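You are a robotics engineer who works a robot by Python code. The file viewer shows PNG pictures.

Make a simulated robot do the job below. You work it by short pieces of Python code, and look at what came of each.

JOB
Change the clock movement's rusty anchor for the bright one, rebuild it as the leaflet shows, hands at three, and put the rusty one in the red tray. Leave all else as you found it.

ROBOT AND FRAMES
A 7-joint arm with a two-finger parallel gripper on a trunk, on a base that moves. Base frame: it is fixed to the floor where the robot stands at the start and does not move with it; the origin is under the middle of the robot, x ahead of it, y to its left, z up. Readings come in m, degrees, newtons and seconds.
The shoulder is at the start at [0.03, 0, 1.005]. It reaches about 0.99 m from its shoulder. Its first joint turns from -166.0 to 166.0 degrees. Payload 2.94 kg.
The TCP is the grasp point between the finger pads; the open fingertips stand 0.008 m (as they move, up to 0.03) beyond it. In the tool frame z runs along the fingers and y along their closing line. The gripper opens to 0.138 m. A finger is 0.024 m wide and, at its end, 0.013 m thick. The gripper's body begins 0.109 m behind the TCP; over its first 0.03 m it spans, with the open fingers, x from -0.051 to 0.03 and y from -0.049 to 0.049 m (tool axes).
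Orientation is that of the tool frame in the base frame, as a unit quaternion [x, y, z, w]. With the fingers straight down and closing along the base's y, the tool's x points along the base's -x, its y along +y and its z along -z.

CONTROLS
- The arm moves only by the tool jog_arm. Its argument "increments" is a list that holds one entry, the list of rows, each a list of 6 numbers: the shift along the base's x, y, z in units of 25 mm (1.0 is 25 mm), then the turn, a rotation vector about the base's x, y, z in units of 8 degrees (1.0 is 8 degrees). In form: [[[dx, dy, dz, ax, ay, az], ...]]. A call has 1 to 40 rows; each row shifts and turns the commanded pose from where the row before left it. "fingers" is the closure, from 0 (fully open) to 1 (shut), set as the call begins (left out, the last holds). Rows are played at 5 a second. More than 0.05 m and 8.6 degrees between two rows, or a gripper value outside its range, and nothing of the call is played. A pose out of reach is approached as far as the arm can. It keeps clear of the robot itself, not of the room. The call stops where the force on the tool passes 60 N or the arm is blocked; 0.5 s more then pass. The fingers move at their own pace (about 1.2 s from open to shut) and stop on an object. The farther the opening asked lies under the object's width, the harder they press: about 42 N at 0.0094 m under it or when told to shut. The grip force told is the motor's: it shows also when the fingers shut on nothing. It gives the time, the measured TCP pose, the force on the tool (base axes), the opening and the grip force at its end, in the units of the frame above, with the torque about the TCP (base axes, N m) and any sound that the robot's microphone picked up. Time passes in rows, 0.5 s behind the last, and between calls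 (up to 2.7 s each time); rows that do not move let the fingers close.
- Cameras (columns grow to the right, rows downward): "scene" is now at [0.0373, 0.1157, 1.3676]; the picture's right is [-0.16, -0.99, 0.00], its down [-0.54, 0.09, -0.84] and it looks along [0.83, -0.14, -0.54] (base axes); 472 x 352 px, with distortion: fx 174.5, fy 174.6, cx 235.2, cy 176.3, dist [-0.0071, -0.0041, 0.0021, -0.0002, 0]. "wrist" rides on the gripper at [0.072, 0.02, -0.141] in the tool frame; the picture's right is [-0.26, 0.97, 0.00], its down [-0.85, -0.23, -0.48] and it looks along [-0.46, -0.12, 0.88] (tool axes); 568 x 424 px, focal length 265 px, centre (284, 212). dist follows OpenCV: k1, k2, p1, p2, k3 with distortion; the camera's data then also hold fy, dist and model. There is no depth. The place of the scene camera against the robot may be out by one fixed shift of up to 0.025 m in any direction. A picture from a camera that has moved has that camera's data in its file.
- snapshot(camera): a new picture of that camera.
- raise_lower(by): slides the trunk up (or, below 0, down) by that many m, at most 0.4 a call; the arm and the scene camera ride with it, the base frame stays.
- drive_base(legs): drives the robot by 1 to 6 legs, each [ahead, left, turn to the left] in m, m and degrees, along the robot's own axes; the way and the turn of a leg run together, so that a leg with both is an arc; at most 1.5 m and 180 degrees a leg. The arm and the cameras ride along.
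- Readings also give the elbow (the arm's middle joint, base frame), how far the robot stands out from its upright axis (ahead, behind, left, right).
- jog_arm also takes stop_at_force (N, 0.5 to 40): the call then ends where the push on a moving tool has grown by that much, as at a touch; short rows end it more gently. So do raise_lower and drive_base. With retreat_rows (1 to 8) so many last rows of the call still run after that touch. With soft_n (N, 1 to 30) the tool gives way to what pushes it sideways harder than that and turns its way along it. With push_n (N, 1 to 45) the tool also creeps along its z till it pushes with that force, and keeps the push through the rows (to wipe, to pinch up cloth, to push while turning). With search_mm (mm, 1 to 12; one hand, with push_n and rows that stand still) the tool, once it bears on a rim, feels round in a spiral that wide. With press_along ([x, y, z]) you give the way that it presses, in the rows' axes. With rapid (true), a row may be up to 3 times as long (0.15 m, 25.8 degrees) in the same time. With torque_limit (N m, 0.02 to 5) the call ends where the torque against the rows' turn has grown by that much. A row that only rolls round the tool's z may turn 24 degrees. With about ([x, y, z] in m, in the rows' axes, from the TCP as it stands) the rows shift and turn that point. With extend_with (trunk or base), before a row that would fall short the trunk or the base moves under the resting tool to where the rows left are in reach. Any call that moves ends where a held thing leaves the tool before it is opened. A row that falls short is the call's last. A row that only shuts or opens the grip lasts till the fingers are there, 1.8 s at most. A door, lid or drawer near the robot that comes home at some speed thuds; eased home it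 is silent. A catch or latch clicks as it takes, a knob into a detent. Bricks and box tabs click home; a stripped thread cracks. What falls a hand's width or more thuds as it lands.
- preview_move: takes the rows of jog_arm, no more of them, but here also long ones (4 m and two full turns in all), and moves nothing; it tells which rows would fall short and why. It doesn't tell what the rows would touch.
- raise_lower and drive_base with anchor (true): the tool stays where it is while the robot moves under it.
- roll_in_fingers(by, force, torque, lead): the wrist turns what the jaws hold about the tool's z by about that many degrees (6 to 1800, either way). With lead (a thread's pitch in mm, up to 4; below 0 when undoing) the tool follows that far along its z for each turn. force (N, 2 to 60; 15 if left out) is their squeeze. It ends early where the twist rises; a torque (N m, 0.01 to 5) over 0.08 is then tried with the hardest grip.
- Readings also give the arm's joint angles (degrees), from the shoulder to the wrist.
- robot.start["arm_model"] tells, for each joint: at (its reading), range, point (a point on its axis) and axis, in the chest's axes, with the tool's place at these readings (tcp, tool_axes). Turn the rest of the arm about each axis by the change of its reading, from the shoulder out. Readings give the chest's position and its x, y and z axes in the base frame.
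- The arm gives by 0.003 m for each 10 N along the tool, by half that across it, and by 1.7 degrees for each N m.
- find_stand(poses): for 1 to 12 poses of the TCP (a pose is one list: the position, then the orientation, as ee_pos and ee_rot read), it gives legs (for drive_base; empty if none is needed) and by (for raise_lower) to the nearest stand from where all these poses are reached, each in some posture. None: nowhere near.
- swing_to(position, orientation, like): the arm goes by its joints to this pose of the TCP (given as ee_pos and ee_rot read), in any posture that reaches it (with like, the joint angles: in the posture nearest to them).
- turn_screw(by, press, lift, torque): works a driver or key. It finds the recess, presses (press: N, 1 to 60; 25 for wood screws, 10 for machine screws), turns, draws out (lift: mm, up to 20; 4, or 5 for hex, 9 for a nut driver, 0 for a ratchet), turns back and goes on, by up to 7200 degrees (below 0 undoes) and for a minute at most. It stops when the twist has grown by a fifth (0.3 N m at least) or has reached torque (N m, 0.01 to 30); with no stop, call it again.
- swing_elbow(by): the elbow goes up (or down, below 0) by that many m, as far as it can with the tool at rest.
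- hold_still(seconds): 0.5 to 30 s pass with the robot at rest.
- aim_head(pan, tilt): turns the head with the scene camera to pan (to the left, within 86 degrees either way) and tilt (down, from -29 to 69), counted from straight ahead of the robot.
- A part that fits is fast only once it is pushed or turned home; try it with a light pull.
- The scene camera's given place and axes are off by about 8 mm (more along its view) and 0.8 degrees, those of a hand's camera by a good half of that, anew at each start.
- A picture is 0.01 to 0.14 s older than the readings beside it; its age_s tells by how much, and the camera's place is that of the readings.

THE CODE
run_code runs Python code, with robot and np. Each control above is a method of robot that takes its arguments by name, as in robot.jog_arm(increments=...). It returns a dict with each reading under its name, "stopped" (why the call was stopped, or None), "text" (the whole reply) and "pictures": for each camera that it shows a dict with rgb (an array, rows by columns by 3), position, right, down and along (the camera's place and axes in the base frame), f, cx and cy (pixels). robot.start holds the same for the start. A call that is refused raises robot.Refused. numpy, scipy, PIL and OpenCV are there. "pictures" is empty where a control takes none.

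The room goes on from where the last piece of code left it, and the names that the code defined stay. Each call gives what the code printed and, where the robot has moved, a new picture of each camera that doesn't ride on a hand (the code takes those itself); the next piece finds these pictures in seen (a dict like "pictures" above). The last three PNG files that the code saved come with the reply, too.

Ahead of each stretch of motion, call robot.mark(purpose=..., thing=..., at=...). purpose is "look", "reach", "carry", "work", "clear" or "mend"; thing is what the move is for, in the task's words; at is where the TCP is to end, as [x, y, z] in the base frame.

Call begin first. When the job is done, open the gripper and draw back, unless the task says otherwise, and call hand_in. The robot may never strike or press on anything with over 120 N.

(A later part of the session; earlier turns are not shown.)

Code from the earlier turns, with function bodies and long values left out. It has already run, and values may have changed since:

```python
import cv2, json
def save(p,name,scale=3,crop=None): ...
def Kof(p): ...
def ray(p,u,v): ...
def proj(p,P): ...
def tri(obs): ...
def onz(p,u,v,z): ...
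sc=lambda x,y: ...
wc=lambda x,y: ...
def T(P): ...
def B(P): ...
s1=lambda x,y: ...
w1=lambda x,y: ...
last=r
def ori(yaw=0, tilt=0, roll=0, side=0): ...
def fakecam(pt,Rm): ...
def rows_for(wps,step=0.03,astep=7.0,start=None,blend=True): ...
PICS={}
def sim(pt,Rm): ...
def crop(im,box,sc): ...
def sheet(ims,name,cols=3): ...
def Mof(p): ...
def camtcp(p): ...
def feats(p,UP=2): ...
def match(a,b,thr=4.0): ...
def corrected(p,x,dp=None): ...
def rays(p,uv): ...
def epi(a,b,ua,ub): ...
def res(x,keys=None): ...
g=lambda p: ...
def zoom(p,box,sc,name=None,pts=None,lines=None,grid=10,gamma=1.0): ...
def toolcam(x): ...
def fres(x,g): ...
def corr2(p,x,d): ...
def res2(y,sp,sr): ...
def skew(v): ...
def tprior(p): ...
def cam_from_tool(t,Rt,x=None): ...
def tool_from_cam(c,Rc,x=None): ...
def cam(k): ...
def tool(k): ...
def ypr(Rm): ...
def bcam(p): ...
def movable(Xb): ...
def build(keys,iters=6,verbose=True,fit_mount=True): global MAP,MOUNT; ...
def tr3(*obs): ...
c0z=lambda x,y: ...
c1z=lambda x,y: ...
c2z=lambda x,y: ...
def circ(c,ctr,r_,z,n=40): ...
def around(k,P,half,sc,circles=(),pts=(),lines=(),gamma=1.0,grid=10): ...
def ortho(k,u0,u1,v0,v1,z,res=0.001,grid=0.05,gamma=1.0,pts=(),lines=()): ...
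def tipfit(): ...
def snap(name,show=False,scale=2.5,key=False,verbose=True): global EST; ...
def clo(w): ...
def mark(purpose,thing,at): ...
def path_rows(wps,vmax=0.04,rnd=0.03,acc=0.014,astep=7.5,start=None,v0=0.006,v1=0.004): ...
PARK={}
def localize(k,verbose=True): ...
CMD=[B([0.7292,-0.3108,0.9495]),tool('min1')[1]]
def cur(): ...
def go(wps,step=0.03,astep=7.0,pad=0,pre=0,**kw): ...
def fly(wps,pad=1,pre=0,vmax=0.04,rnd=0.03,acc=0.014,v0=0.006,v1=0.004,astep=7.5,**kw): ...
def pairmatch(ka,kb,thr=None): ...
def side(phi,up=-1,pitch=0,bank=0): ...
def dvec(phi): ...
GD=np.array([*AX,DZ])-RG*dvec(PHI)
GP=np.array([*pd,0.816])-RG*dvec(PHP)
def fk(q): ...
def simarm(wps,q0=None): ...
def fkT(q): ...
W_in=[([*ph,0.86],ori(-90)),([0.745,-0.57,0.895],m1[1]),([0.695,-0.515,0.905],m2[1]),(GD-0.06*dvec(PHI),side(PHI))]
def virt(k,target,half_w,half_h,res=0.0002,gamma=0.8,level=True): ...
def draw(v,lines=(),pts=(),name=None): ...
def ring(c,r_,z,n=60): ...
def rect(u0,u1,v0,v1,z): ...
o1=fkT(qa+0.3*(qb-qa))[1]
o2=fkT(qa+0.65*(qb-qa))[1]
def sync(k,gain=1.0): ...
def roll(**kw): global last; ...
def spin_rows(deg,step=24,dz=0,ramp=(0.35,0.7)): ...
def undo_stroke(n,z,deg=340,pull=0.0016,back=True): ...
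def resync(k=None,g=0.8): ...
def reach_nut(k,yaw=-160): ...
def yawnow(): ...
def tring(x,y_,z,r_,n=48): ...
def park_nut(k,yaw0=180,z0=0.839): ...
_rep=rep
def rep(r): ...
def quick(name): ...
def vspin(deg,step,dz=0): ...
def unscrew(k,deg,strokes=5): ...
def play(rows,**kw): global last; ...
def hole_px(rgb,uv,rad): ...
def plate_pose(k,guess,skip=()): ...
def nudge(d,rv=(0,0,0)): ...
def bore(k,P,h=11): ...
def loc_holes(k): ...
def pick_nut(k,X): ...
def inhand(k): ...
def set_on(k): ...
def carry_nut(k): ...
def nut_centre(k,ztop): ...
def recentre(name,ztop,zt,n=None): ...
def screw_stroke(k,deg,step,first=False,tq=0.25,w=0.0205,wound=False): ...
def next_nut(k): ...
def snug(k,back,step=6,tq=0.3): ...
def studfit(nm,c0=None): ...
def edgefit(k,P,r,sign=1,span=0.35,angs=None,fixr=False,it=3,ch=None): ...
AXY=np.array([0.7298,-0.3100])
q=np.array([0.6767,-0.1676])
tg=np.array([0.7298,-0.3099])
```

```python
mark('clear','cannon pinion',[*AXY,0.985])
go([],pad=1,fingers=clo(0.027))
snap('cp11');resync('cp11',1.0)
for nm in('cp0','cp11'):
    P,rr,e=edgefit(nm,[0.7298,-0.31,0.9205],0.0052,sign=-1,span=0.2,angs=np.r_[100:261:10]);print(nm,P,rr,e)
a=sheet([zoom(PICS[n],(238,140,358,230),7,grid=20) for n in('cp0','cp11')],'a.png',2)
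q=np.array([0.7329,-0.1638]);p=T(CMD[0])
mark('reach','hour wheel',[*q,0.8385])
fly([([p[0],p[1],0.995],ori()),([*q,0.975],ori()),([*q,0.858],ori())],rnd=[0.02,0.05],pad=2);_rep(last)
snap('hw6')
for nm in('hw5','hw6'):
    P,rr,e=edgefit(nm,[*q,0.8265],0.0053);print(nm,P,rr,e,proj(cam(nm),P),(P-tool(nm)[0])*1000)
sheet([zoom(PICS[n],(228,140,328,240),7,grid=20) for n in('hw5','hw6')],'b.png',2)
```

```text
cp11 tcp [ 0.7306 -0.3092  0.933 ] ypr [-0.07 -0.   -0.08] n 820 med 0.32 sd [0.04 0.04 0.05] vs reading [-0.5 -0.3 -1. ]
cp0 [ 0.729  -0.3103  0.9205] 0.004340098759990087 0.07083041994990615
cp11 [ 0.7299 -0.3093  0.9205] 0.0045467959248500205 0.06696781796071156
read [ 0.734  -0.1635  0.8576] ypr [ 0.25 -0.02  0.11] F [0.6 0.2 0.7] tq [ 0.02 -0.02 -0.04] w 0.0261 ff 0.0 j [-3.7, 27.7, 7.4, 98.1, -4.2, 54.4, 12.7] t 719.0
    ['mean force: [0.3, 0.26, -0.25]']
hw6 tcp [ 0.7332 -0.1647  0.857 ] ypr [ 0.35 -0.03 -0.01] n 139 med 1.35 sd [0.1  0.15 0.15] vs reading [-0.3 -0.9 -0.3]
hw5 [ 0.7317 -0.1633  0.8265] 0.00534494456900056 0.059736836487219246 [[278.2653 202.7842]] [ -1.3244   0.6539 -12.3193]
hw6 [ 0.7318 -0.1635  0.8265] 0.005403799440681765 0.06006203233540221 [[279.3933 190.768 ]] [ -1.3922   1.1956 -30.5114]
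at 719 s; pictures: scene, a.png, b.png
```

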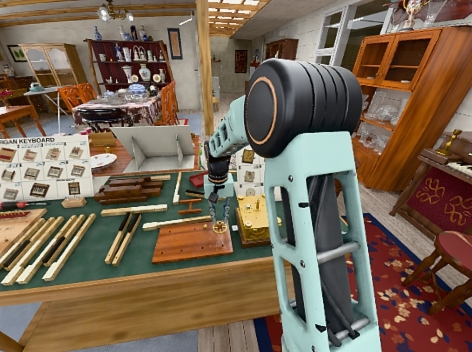

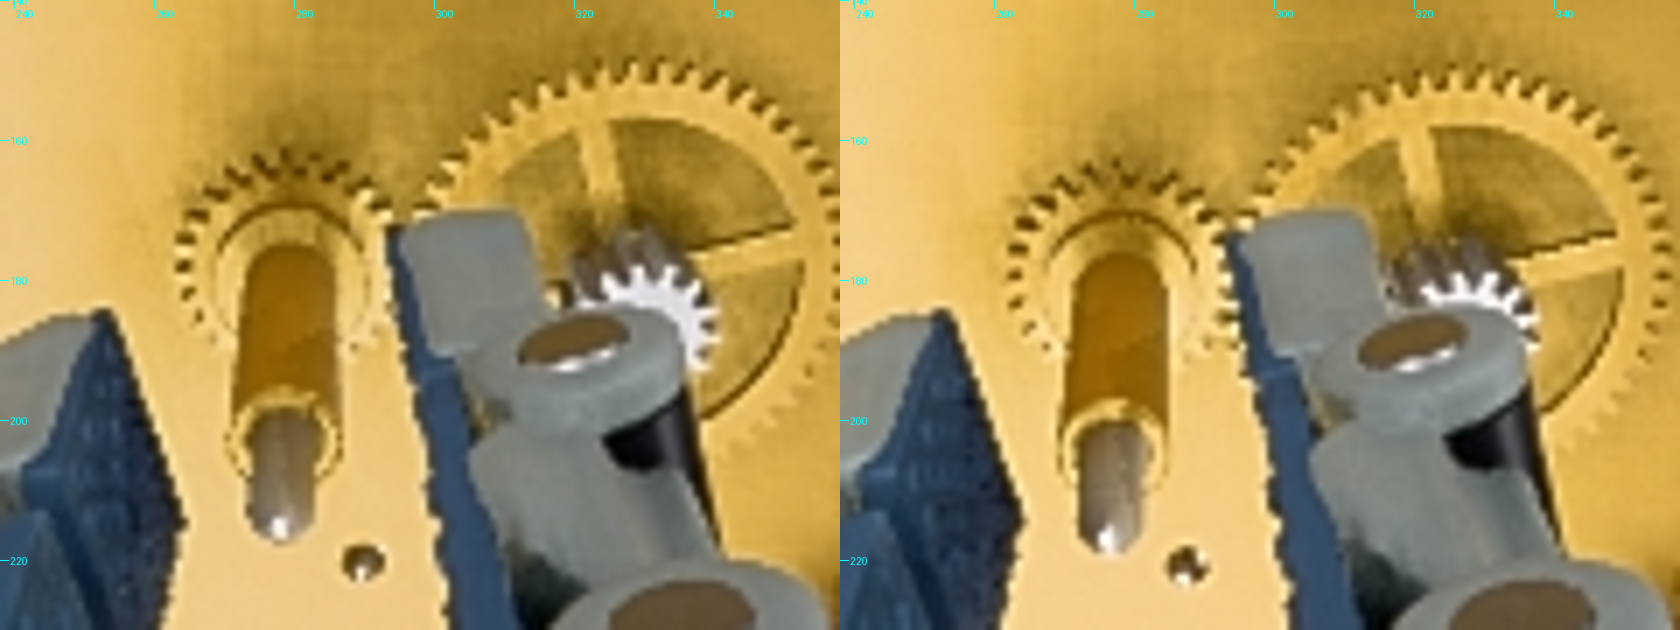

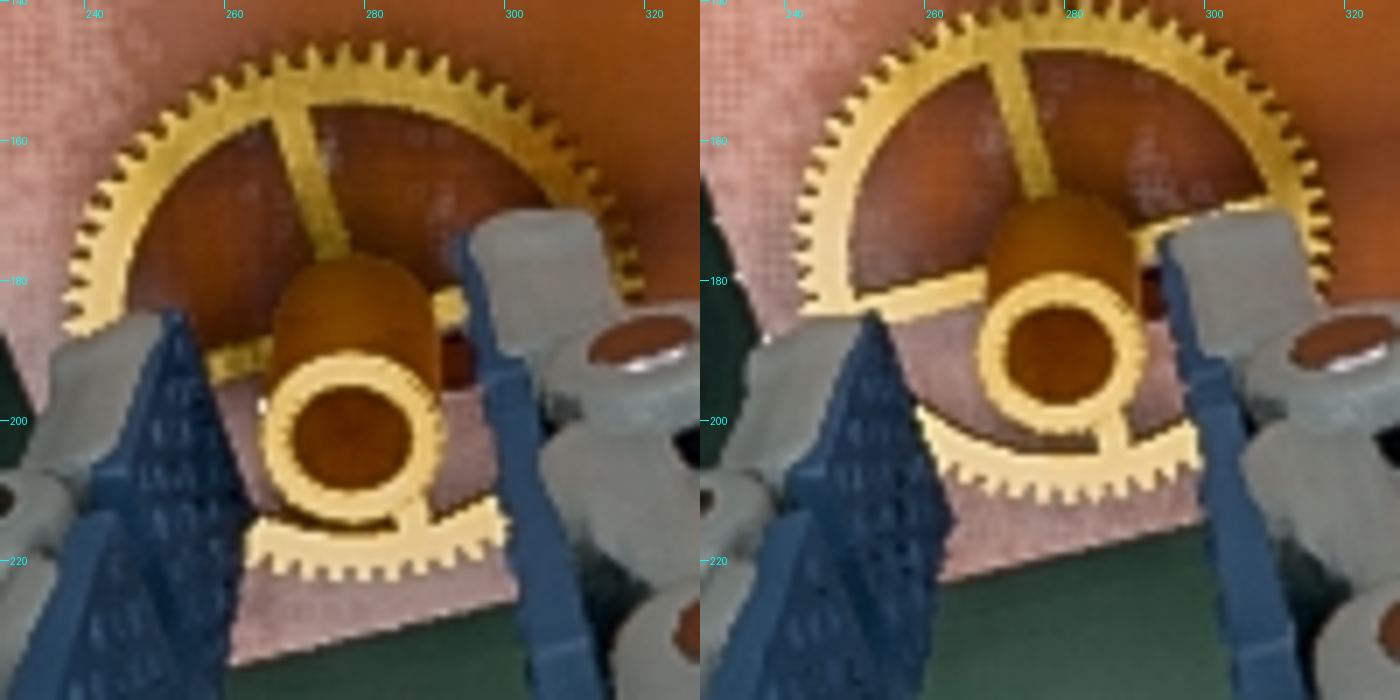

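```python
for nm in('hw5','hw6'):
    P,rr,e=edgefit(nm,[*q,0.824],0.0053);print(nm,P,rr,e,proj(cam(nm),P),(P-tool(nm)[0])*1000)
resync('hw6',1.0)
fly([([0.7330,-0.1639,0.8388],ori())],vmax=0.008,pad=1)
snap('hw7');P,rr,e=edgefit('hw7',[*q,0.824],0.0053);off=(P-tool('hw7')[0]);print(P,proj(cam('hw7'),P),off*1000)
if np.abs(off[:2]).max()<0.0014:
    go([],pad=2,fingers=clo(0.007));_rep(last)
    snap('hw8');P,rr,e=edgefit('hw8',[*q,0.824],0.0053);print(P,proj(cam('hw8'),P),(P-tool('hw8')[0])*1000)
    sheet([zoom(PICS[n],(228,140,328,240),6,grid=20) for n in('hw2','hw4','hw8')],'a.png',3)
```

```text
hw5 [ 0.7328 -0.1637  0.824 ] 0.005442283663046807 0.06075970249774217 [[278.2586 202.7889]] [ -0.168    0.2617 -14.8193]
hw6 [ 0.7328 -0.1638  0.824 ] 0.0054877154478741455 0.060875202260549065 [[279.4054 190.7692]] [ -0.3557   0.8819 -33.0114]
hw7 tcp [ 0.733  -0.1632  0.8401] ypr [-0.16 -0.1   0.  ] n 118 med 1.37 sd [0.12 0.15 0.17] vs reading [ 0.2 -0.4 -0.1]
[ 0.7329 -0.1637  0.824 ] [[277.1716 202.2649]] [ -0.0695  -0.446  -16.1061]
read [ 0.7323 -0.1634  0.8408] ypr [-0.09 -0.11 -0.02] F [ 0.8  0.5 -0.4] tq [ 0.04 -0.    0.01] w 0.0173 ff 39.2 j [-4.1, 29.1, 7.2, 99.0, -4.4, 52.1, 13.5] t 720.9
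    ['mean force: [-0.1, 0.28, -0.1]']
hw8 tcp [ 0.7329 -0.1632  0.8402] ypr [-0.16 -0.1  -0.01] n 114 med 1.48 sd [0.12 0.15 0.17] vs reading [ 0.1 -0.3 -0. ]
[ 0.7329 -0.163   0.824 ] [[278.173  202.0571]] [ -0.0099   0.1942 -16.167 ]
at 721 s; pictures: scene, a.png
```

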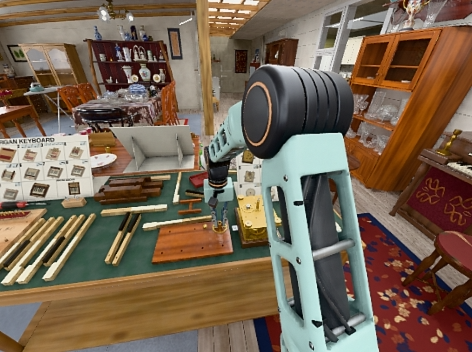

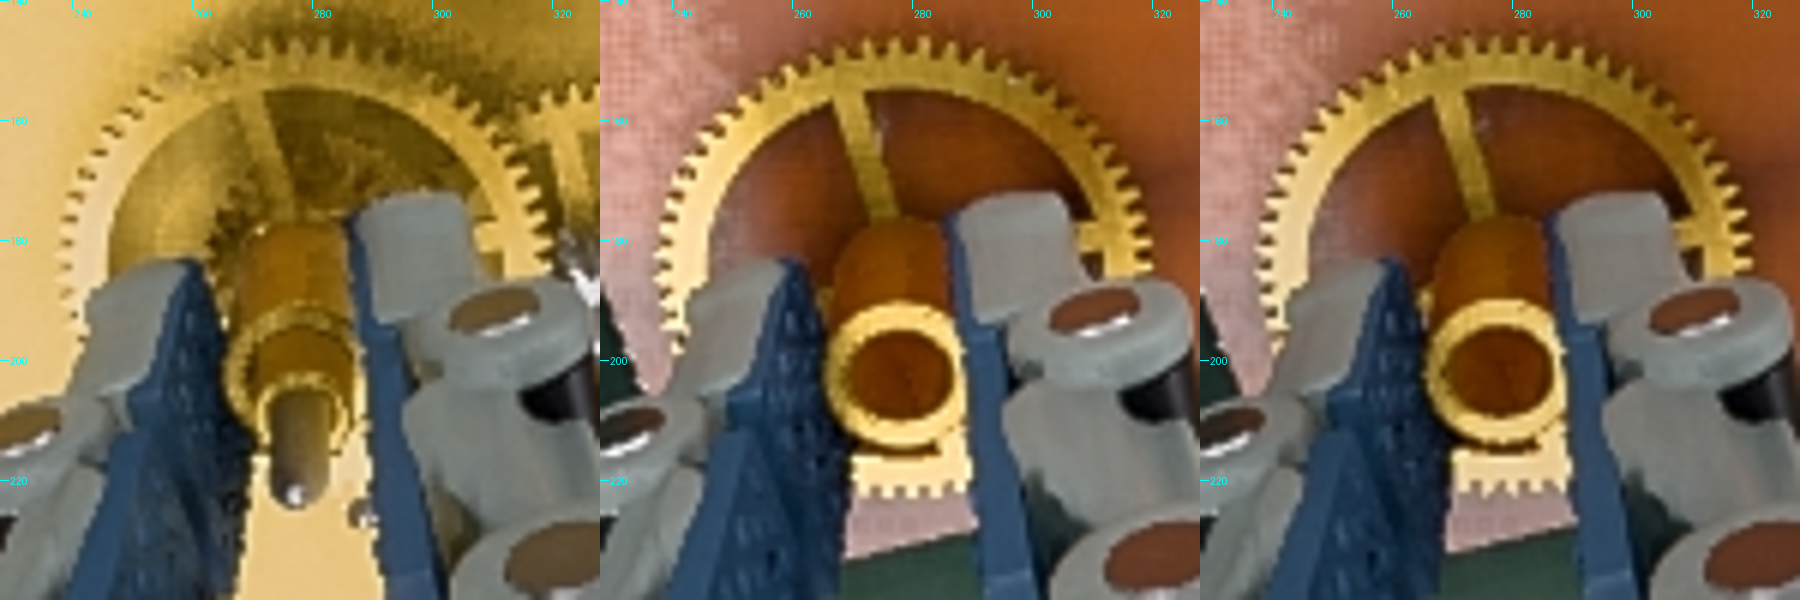

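```python
q=np.array([0.7329,-0.1634])
resync('hw8',1.0)
mark('carry','hour wheel',[*AXY,0.9284])
tg=np.array([0.7299,-0.3098])
fly([([*q,0.95],ori()),([0.7315,-0.225,1.01],ori()),([*tg,1.01],ori()),([*tg,0.989],ori())],rnd=[0.04,0.03,0.012],pad=2);_rep(last)
snap('hw9')
zoom(PICS['hw9'],(208,120,348,240),7,'a.png',grid=20);
```

```text
read [ 0.7296 -0.3117  0.9868] ypr [-0.09  0.21  0.15] F [-0.4  0.2 -0.1] tq [-0.01  0.    0.01] w 0.0173 ff 38.6 j [9.7, 19.3, 2.8, 87.9, -0.9, 73.1, -6.4] t 723.5
    ['mean force: [-0.21, 0.04, -0.87]']
hw9 tcp [ 0.7294 -0.3113  0.9878] ypr [-0.16  0.2   0.08] n 925 med 0.34 sd [0.04 0.05 0.04] vs reading [0.3 0.1 0.4]
at 723 s; pictures: scene, a.png
```

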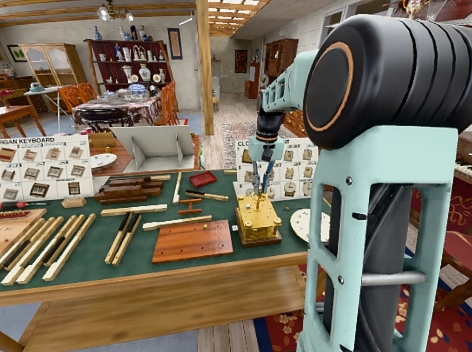

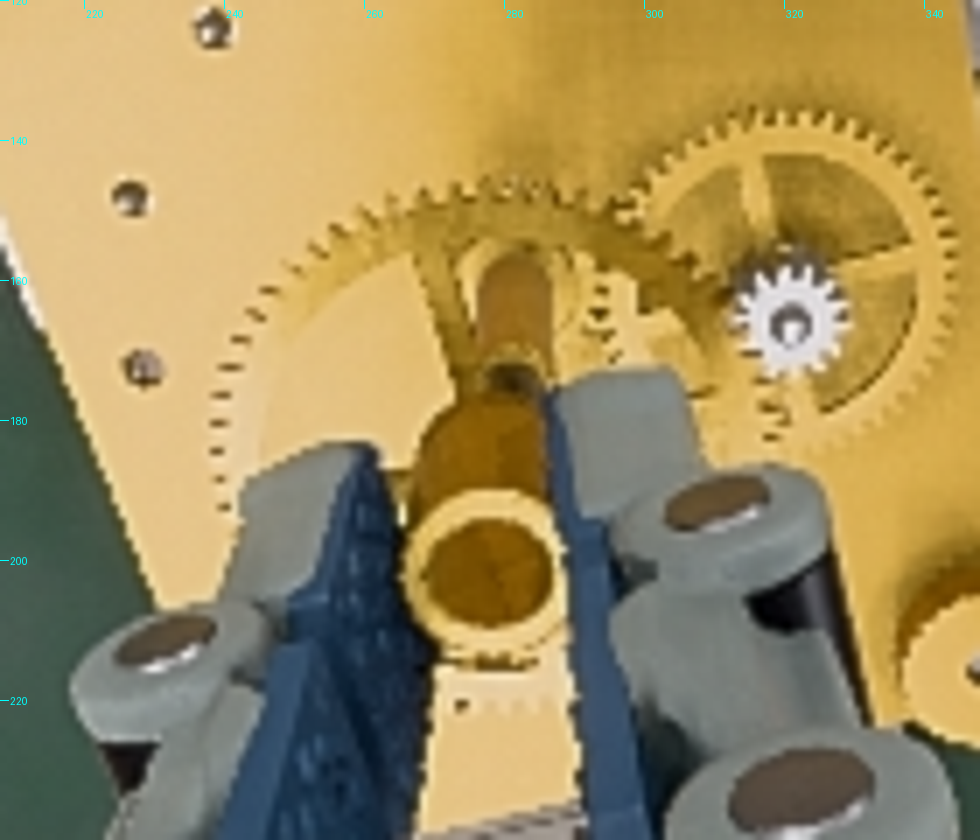

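```python
resync('hw9',0.5)
tg=np.array([0.7301,-0.3098])
go([([*tg,0.983],ori()),([*tg,0.9685],ori())],step=[0.002,0.004],stop_at_force=4);_rep(last)
snap('hw10')
zoom(PICS['hw10'],(238,150,318,230),10,'a.png',grid=20);
```

```text
read [ 0.7311 -0.3098  0.9685] ypr [-0.2   0.21  0.15] F [-0.2  0.1 -0.3] tq [ 0.    0.   -0.03] w 0.0173 ff 39.3 j [9.5, 20.2, 2.9, 89.8, -1.0, 70.3, -6.1] t 725.3
hw10 tcp [ 0.731  -0.3093  0.9686] ypr [-0.16  0.2   0.08] n 902 med 0.36 sd [0.04 0.05 0.04] vs reading [-0.3  0.5 -0. ]
at 725 s; pictures: scene, a.png
```

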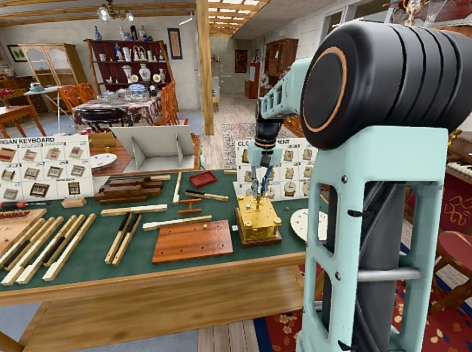

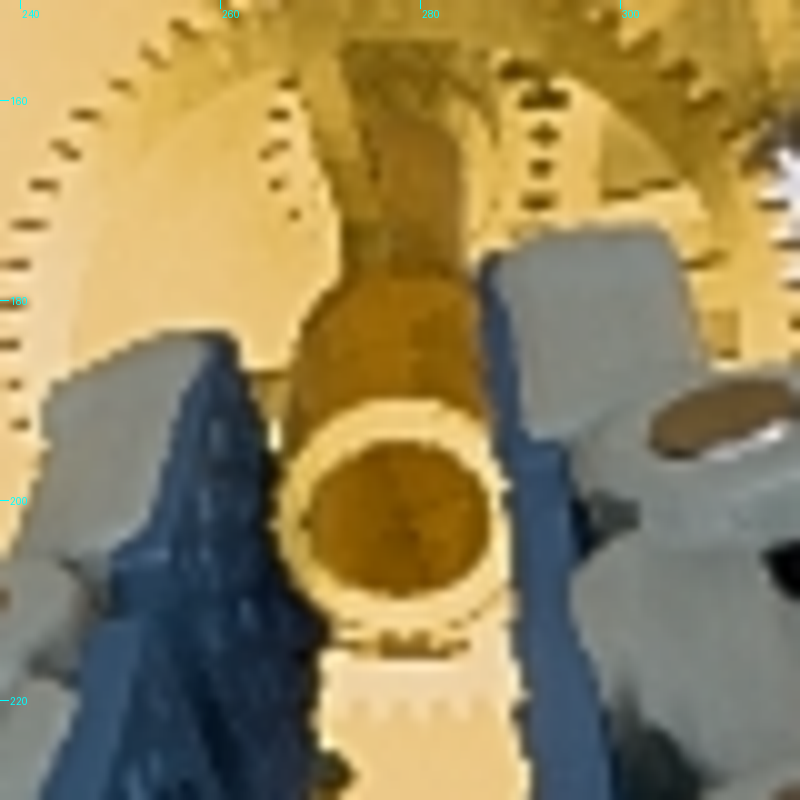

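```python
tg=np.array([0.7297,-0.3099])
go([([*tg,0.967],ori()),([*tg,0.961],ori()),([*tg,0.940],ori()),([*tg,0.9265],ori())],step=[0.001,0.001,0.004,0.0015],stop_at_force=3.5);_rep(last)
snap('hw11')
sheet([zoom(PICS[n],(228,140,348,240),7,grid=20) for n in('hw2','hw11')],'a.png',2)
```

```text
read [ 0.7309 -0.3096  0.9269] ypr [-0.2   0.21  0.15] F [ 0.7  0.8 -0.2] tq [ 0.03 -0.01 -0.02] w 0.0173 ff 39.4 j [9.4, 21.9, 2.7, 94.1, -1.0, 64.2, -6.0] t 730.6
    ["stopped in row 23: the force on the tool changed by as much as was asked; the commanded pose now lies on the row's line, as far along as the tool got"]
read [ 0.7309 -0.3096  0.9269] ypr [-0.2   0.21  0.15] F [ 0.7  0.8 -0.2] tq [ 0.03 -0.01 -0.02] w 0.0173 ff 39.4 j [9.4, 21.9, 2.7, 94.1, -1.0, 64.2, -6.0] t 730.6
    ["stopped in row 23: the force on the tool changed by as much as was asked; the commanded pose now lies on the row's line, as far along as the tool got"]
hw11 tcp [ 0.7297 -0.3093  0.9282] ypr [-0.15  0.18  0.09] n 736 med 0.37 sd [0.04 0.05 0.05] vs reading [-1.   0.9  0.5]
at 731 s; pictures: scene, a.png
```

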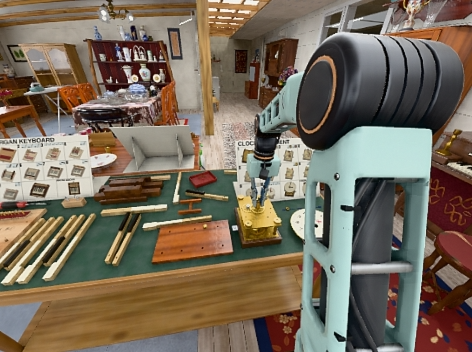

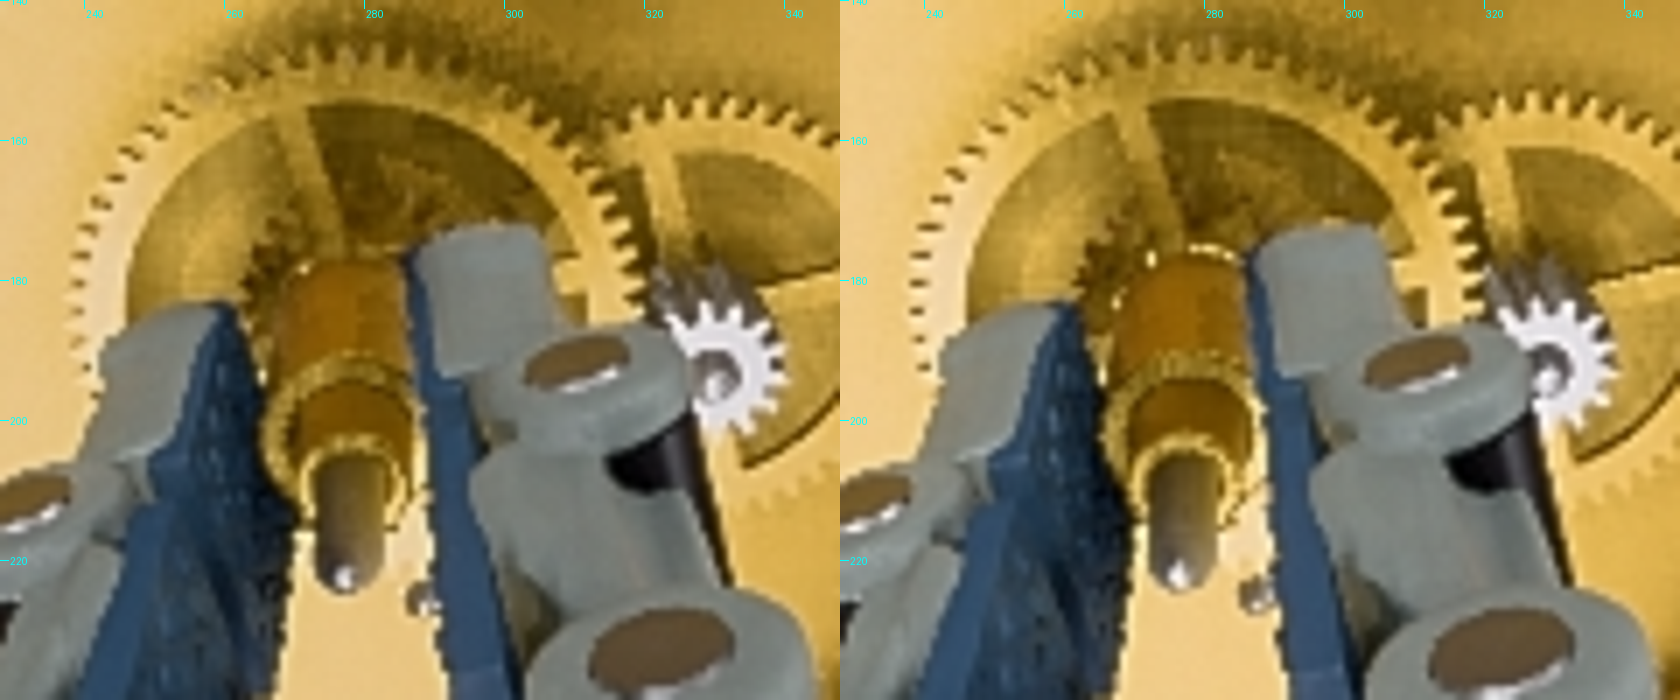

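```python
print(GP,GD,ypr(o1),ypr(o2),[(w[0],w[1].as_quat().round(3)) for w in W_in])
print(PARK['dial'])
for nm in ['d0','d1','d2','d3','d4','d5','d6']:
    p=PICS[nm];print(nm,tool(nm)[0],T(p['tcp']),(tool(nm)[1]*side(65 if nm<'d4' else 12).inv()).as_rotvec(degrees=True).round(2),p['w'],p.get('weak'))
sheet([zoom(PICS[n],(0,0,568,424),1,grid=100) for n in('d0','d1','d3','d4','d5','d6')],'a.png',3)
P0=np.array(GP)-0.05*dvec(12)
W=[([*AXY,0.995],ori()),([0.675,-0.365,1.0],o2),([0.61,-0.46,0.965],o1),([0.535,-0.565,0.90],side(17)),(P0,side(12))]
rows=path_rows(W,0.04,[0.02,0.03,0.04,0.04],0.014,8.0);print(len(rows))
print(robot.preview_move(increments=[rows])['text'])
```

```text
[ 0.5717 -0.5555  0.816 ] [ 0.6882 -0.3993  0.904 ] [159.2829  49.2677 -64.7277] [-77.3001  39.6499   7.4763] [([0.8, -0.607, 0.86], array([0.595, 0.804, 0.   , 0.   ])), ([0.745, -0.57, 0.895], array([ 0.794,  0.545,  0.096, -0.251])), ([0.695, -0.515, 0.905], array([ 0.83 ,  0.232,  0.113, -0.494])), (array([ 0.6628, -0.4536,  0.9035]), array([ 0.705, -0.049,  0.049, -0.705]))]
(array([ 0.5717, -0.5555,  0.8159]), Rotation.from_matrix(array([[ 0.4848,  0.    ,  0.8746],
                            [-0.8746,  0.    ,  0.4848],
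                            [-0.    , -1.    ,  0.    ]])), (array([ 0.5714, -0.5551,  0.8164]), Rotation.from_matrix(array([[ 0.4829,  0.0104,  0.8756],
                            [-0.8757,  0.0047,  0.4828],
                            [ 0.0009, -0.9999,  0.0114]]))))
d0 [ 0.6643 -0.4539  0.9045] [ 0.6639 -0.4526  0.9043] [ 0.16  0.02 -0.12] 0.032 True
d1 [ 0.688  -0.3992  0.9031] [ 0.6881 -0.3986  0.9024] [ 0.09 -0.05 -0.  ] 0.032 True
d2 [ 0.688  -0.3991  0.9032] [ 0.6882 -0.3985  0.9025] [ 0.1  -0.03  0.  ] 0.0019 True
d3 [ 0.688  -0.401   0.9176] [ 0.6886 -0.4008  0.9171] [ 0.04  0.27 -0.06] 0.0019 True
d4 [ 0.5714 -0.5556  0.8288] [ 0.5717 -0.5554  0.8279] [0.14 0.13 0.19] 0.0019 True
d5 [ 0.571  -0.5551  0.8166] [ 0.5706 -0.5547  0.8159] [ 0.28 -0.6  -0.15] 0.0019 True
d6 [ 0.5708 -0.5553  0.8167] [ 0.5706 -0.5547  0.8159] [ 0.26 -0.03 -0.16] 0.0177 True
36
every row is in reach
at 731 s; pictures: scene, a.png
```

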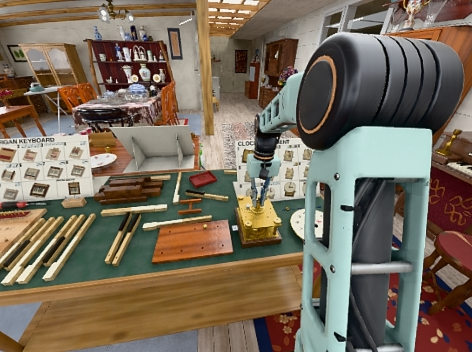

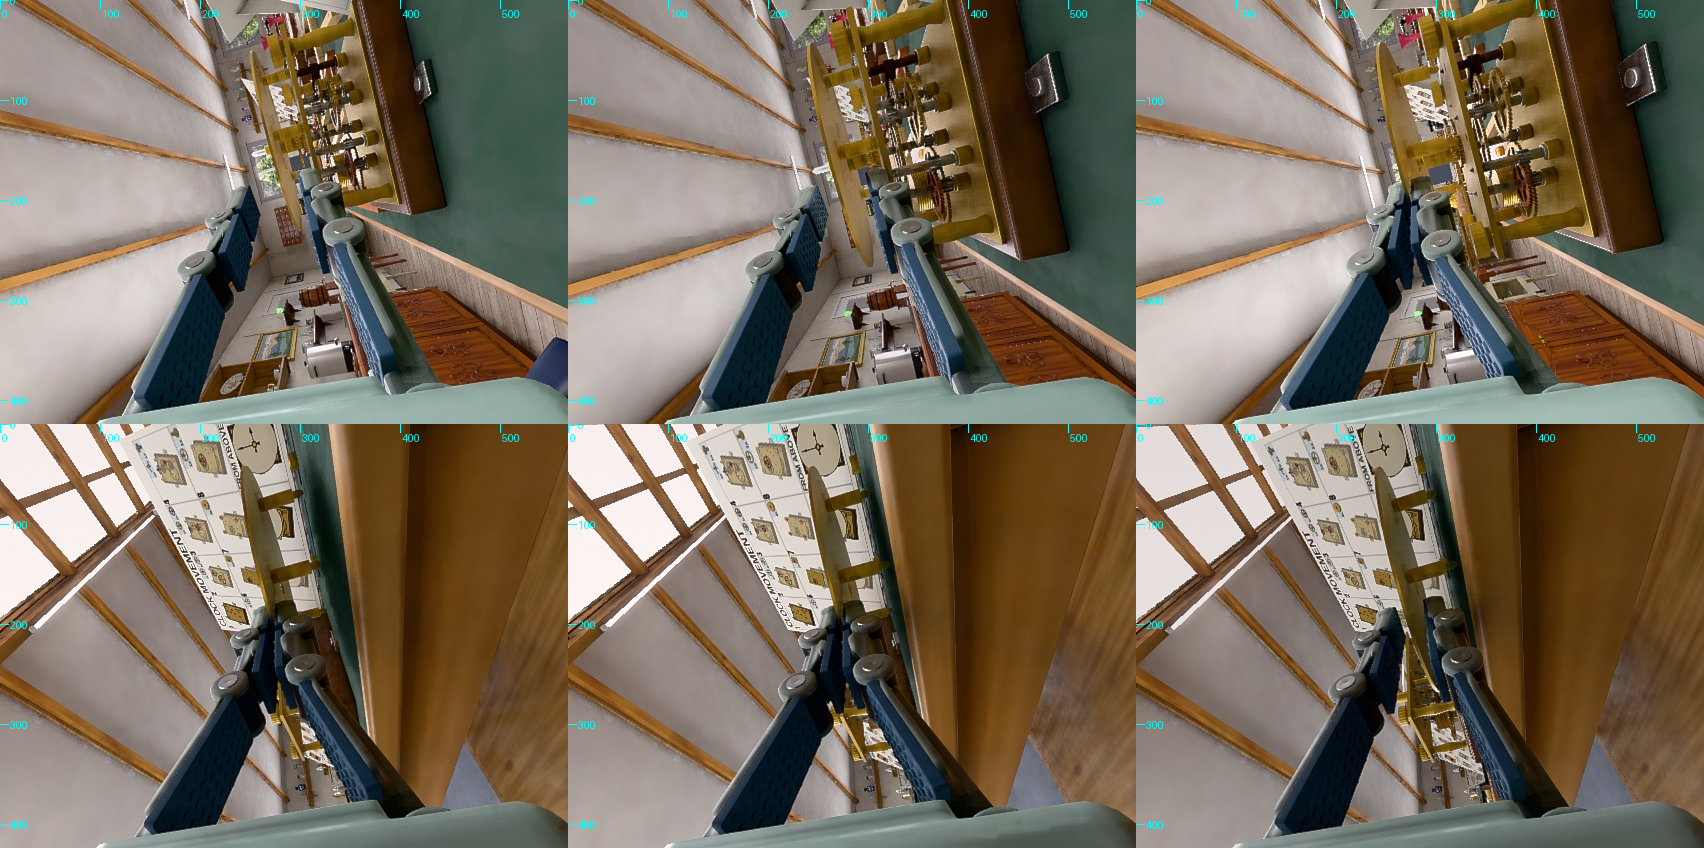

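```python
mark('clear','hour wheel',[*AXY,0.995])
go([],pad=1,fingers=clo(0.027))
snap('hw12');resync('hw12',1.0)
GP=np.array([0.5712,-0.5552,0.8163]);P0=GP-0.05*dvec(12);p=T(CMD[0])
mark('reach','dial',GP)
W=[([p[0],p[1],0.995],ori()),([0.675,-0.365,1.0],o2),([0.61,-0.46,0.965],o1),([0.535,-0.565,0.90],side(17)),(P0,side(12))]
rows=path_rows(W,0.04,[0.02,0.03,0.04,0.04],0.014,8.0);print(len(rows))
play(rows+[[0.]*6]*2);_rep(last);print(last['elbow'])
quick('d7')
sheet([zoom(PICS[n],(228,140,348,240),7,grid=20) for n in('hw1','hw12')],'a.png',2)
sheet([zoom(PICS[n],(150,0,400,400),2.5,grid=50) for n in('d6','d7')],'b.png',2)
```

```text
hw12 tcp [ 0.7297 -0.3092  0.9281] ypr [0.34 0.17 0.08] n 754 med 0.38 sd [0.04 0.05 0.04] vs reading [-0.8  0.6 -0.1]
36
read [ 0.5228 -0.5665  0.8178] ypr [102.25  -0.21 -89.88] F [ 0.3 -0.6 -0.1] tq [ 0.    0.   -0.02] w 0.026 ff 0.1 j [78.3, 58.3, -9.6, 119.3, 85.0, 98.3, 92.2] t 739.0
    ['mean force: [0.24, 0.14, -0.16]']
[0.4519, -0.4514, 1.1639]
at 739 s; pictures: scene, a.png, b.png
```

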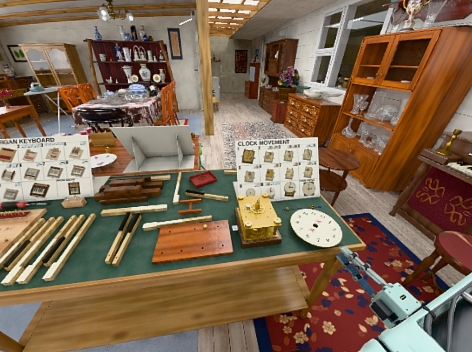

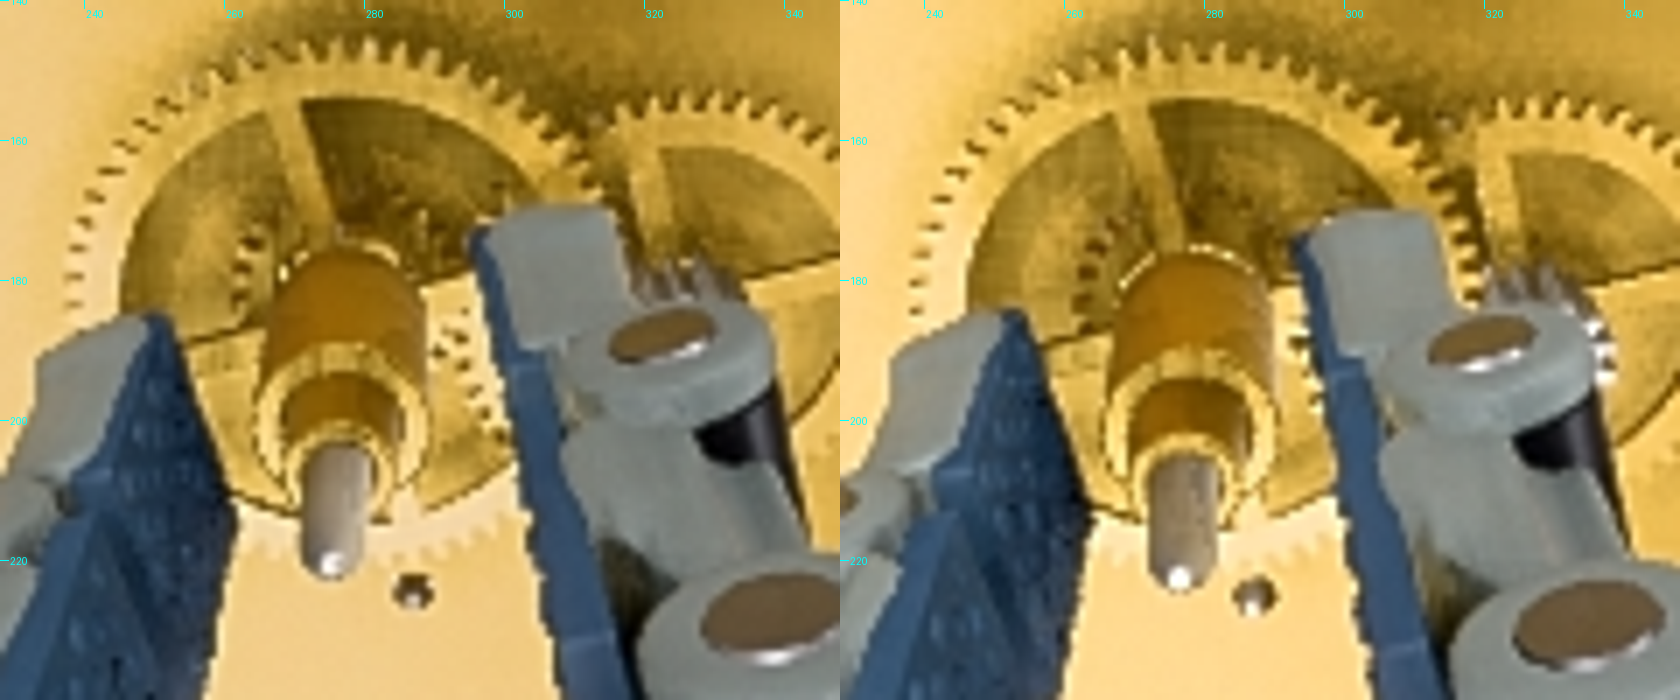

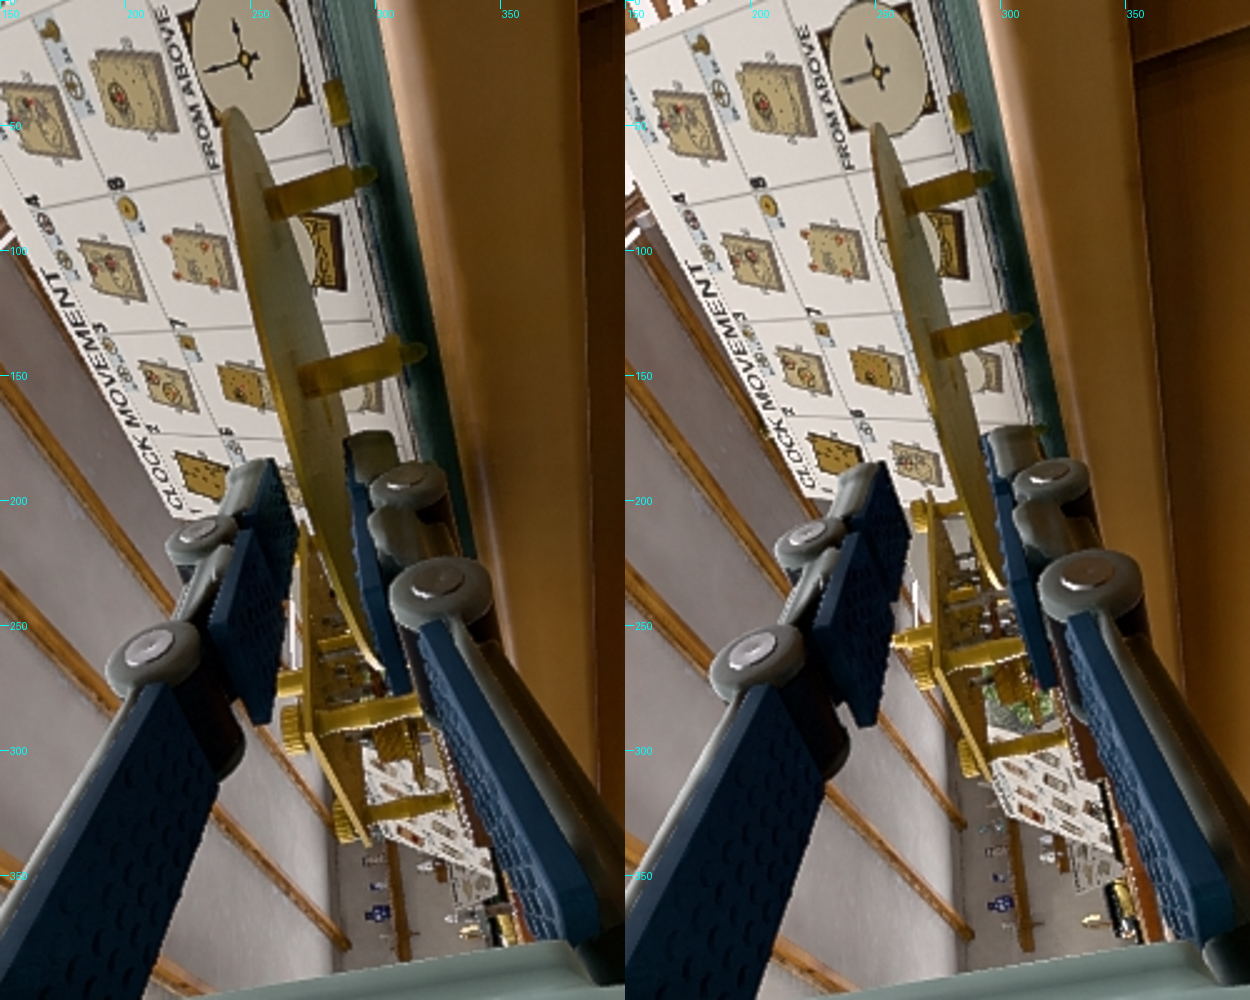

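```python
t,Rt=tool('d7');print(t,P0,(Rt*side(12).inv()).as_rotvec(degrees=True))
resync('d7',0.6)
fly([(GP,side(12))],vmax=0.012,pad=2,fingers=clo(0.019),stop_at_force=5);_rep(last)
quick('d8');t,Rt=tool('d8');print(t,(Rt*side(12).inv()).as_rotvec(degrees=True))
def pshift(a,b,box,m=8):
    A=np.asarray(PICS[a]['rgb']).astype(np.float32);Bm=np.asarray(PICS[b]['rgb']).astype(np.float32);x0,y0,x1,y1=box
    up=lambda im:cv2.resize(im,None,fx=4,fy=4,interpolation=cv2.INTER_CUBIC)
    r=cv2.matchTemplate(up(Bm[y0-m:y1+m,x0-m:x1+m]),up(A[y0:y1,x0:x1]),cv2.TM_CCOEFF_NORMED);_,mx,_,loc=cv2.minMaxLoc(r)
    return np.array(loc)/4-m,round(mx,2)
for bx in [(256,66,304,92),(268,132,324,164),(236,38,256,62),(285,250,305,272)]: print(bx,pshift('d6','d8',bx))
sheet([zoom(PICS[n],(200,20,360,300),4,grid=20) for n in('d6','d8')],'b.png',2)
```

```text
[ 0.5237 -0.5666  0.8174] [ 0.5223 -0.5656  0.8163] [0.1883 0.241  0.1491]
read [ 0.5705 -0.5559  0.8154] ypr [102.25  -0.21 -89.88] F [ 0.4 -0.4  0.1] tq [ 0.03 -0.01 -0.02] w 0.0175 ff 0.1 j [74.3, 58.0, -5.9, 120.2, 90.8, 94.8, 92.2] t 741.5
    ['mean force: [-0.33, -0.13, 0.05]']
[ 0.5706 -0.5554  0.8159] [0.1411 0.1756 0.2097]
(256, 66, 304, 92) (array([-1.75,  0.25]), 0.97)
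(268, 132, 324, 164) (array([-1.5 ,  0.25]), 0.98)
(236, 38, 256, 62) (array([-2.,  0.]), 0.98)
(285, 250, 305, 272) (array([-1.5 , -0.75]), 0.95)
at 742 s; pictures: scene, b.png
```

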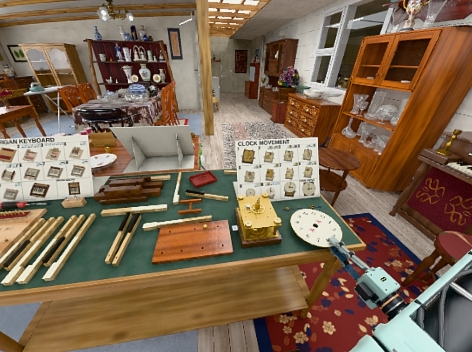

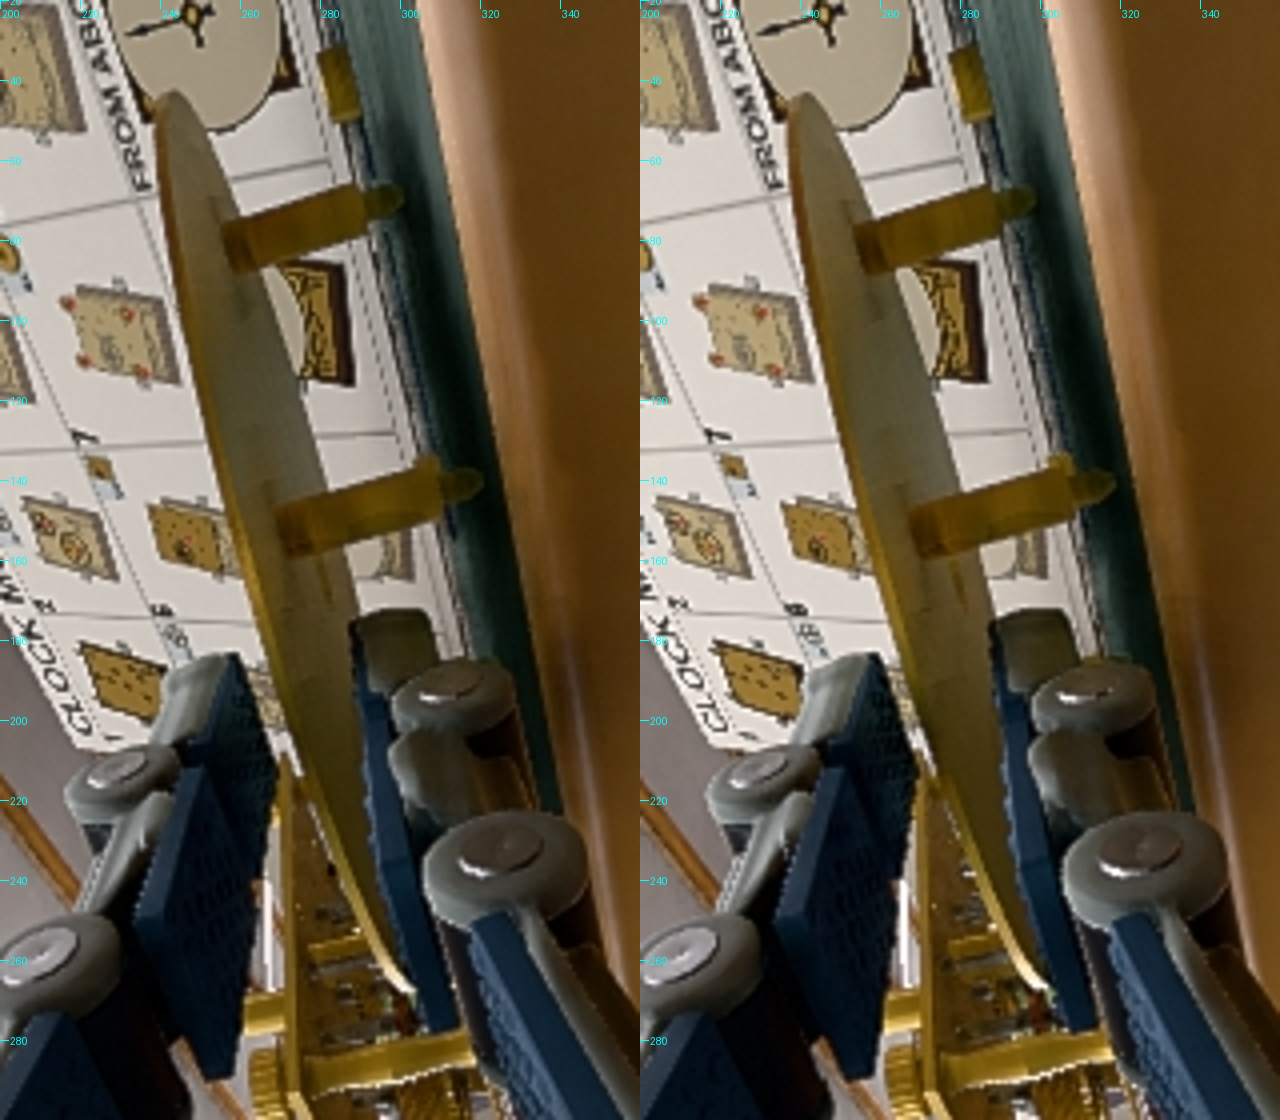

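```python
go([],pad=2,fingers=1.0);_rep(last);quick('d9')
for bx in [(256,66,304,92),(268,132,324,164),(236,38,256,62)]: print(bx,pshift('d5','d9',bx))
GDn=np.array([0.6882,-0.3990,0.9035]);p=T(CMD[0])
mark('carry','dial',GDn)
W=[(p+[0,0,0.175],side(12)),(GDn+[0,0,0.10],side(65)),(GDn+[0,0,0.048],side(65))]
rows=path_rows(W,0.03,[0.05,0.025],0.008,5.0);print(len(rows))
pv=robot.preview_move(increments=[rows])['text'];print(pv)
if 'every row' in pv:
    play(rows+[[0.]*6]*2);_rep(last)
    quick('d10');t,Rt=tool('d10');print(t,(Rt*side(65).inv()).as_rotvec(degrees=True))
    sheet([zoom(PICS[n],(200,0,460,320),3.3,grid=20) for n in('d3','d10')],'b.png',2)
```

```text
read [ 0.5698 -0.5555  0.8168] ypr [102.25  -0.01 -90.18] F [-0.8  0.5  1.6] tq [-0.04 -0.08 -0.02] w 0.0014 ff 38.4 j [74.4, 58.1, -5.8, 120.2, 90.8, 95.1, 92.0] t 742.6
    ['mean force: [0.24, 0.31, 1.98]']
(256, 66, 304, 92) (array([-1.5,  0. ]), 0.96)
(268, 132, 324, 164) (array([-1.5 ,  0.25]), 0.98)
(236, 38, 256, 62) (array([-1.25,  0.  ]), 0.91)
21
every row is in reach
read [ 0.6877 -0.3975  0.9517] ypr [155.13  -0.07 -89.83] F [ 0.3  0.1 -3.4] tq [-0.32  0.16  0.03] w 0.0014 ff 38.7 j [53.4, 47.9, 4.6, 97.1, 67.1, 101.6, 123.5] t 747.3
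    ['mean force: [-0.14, -0.02, -3.14]']
[ 0.6884 -0.3974  0.9512] [-0.0825  0.0938  0.1618]
at 747 s; pictures: scene, b.png
```

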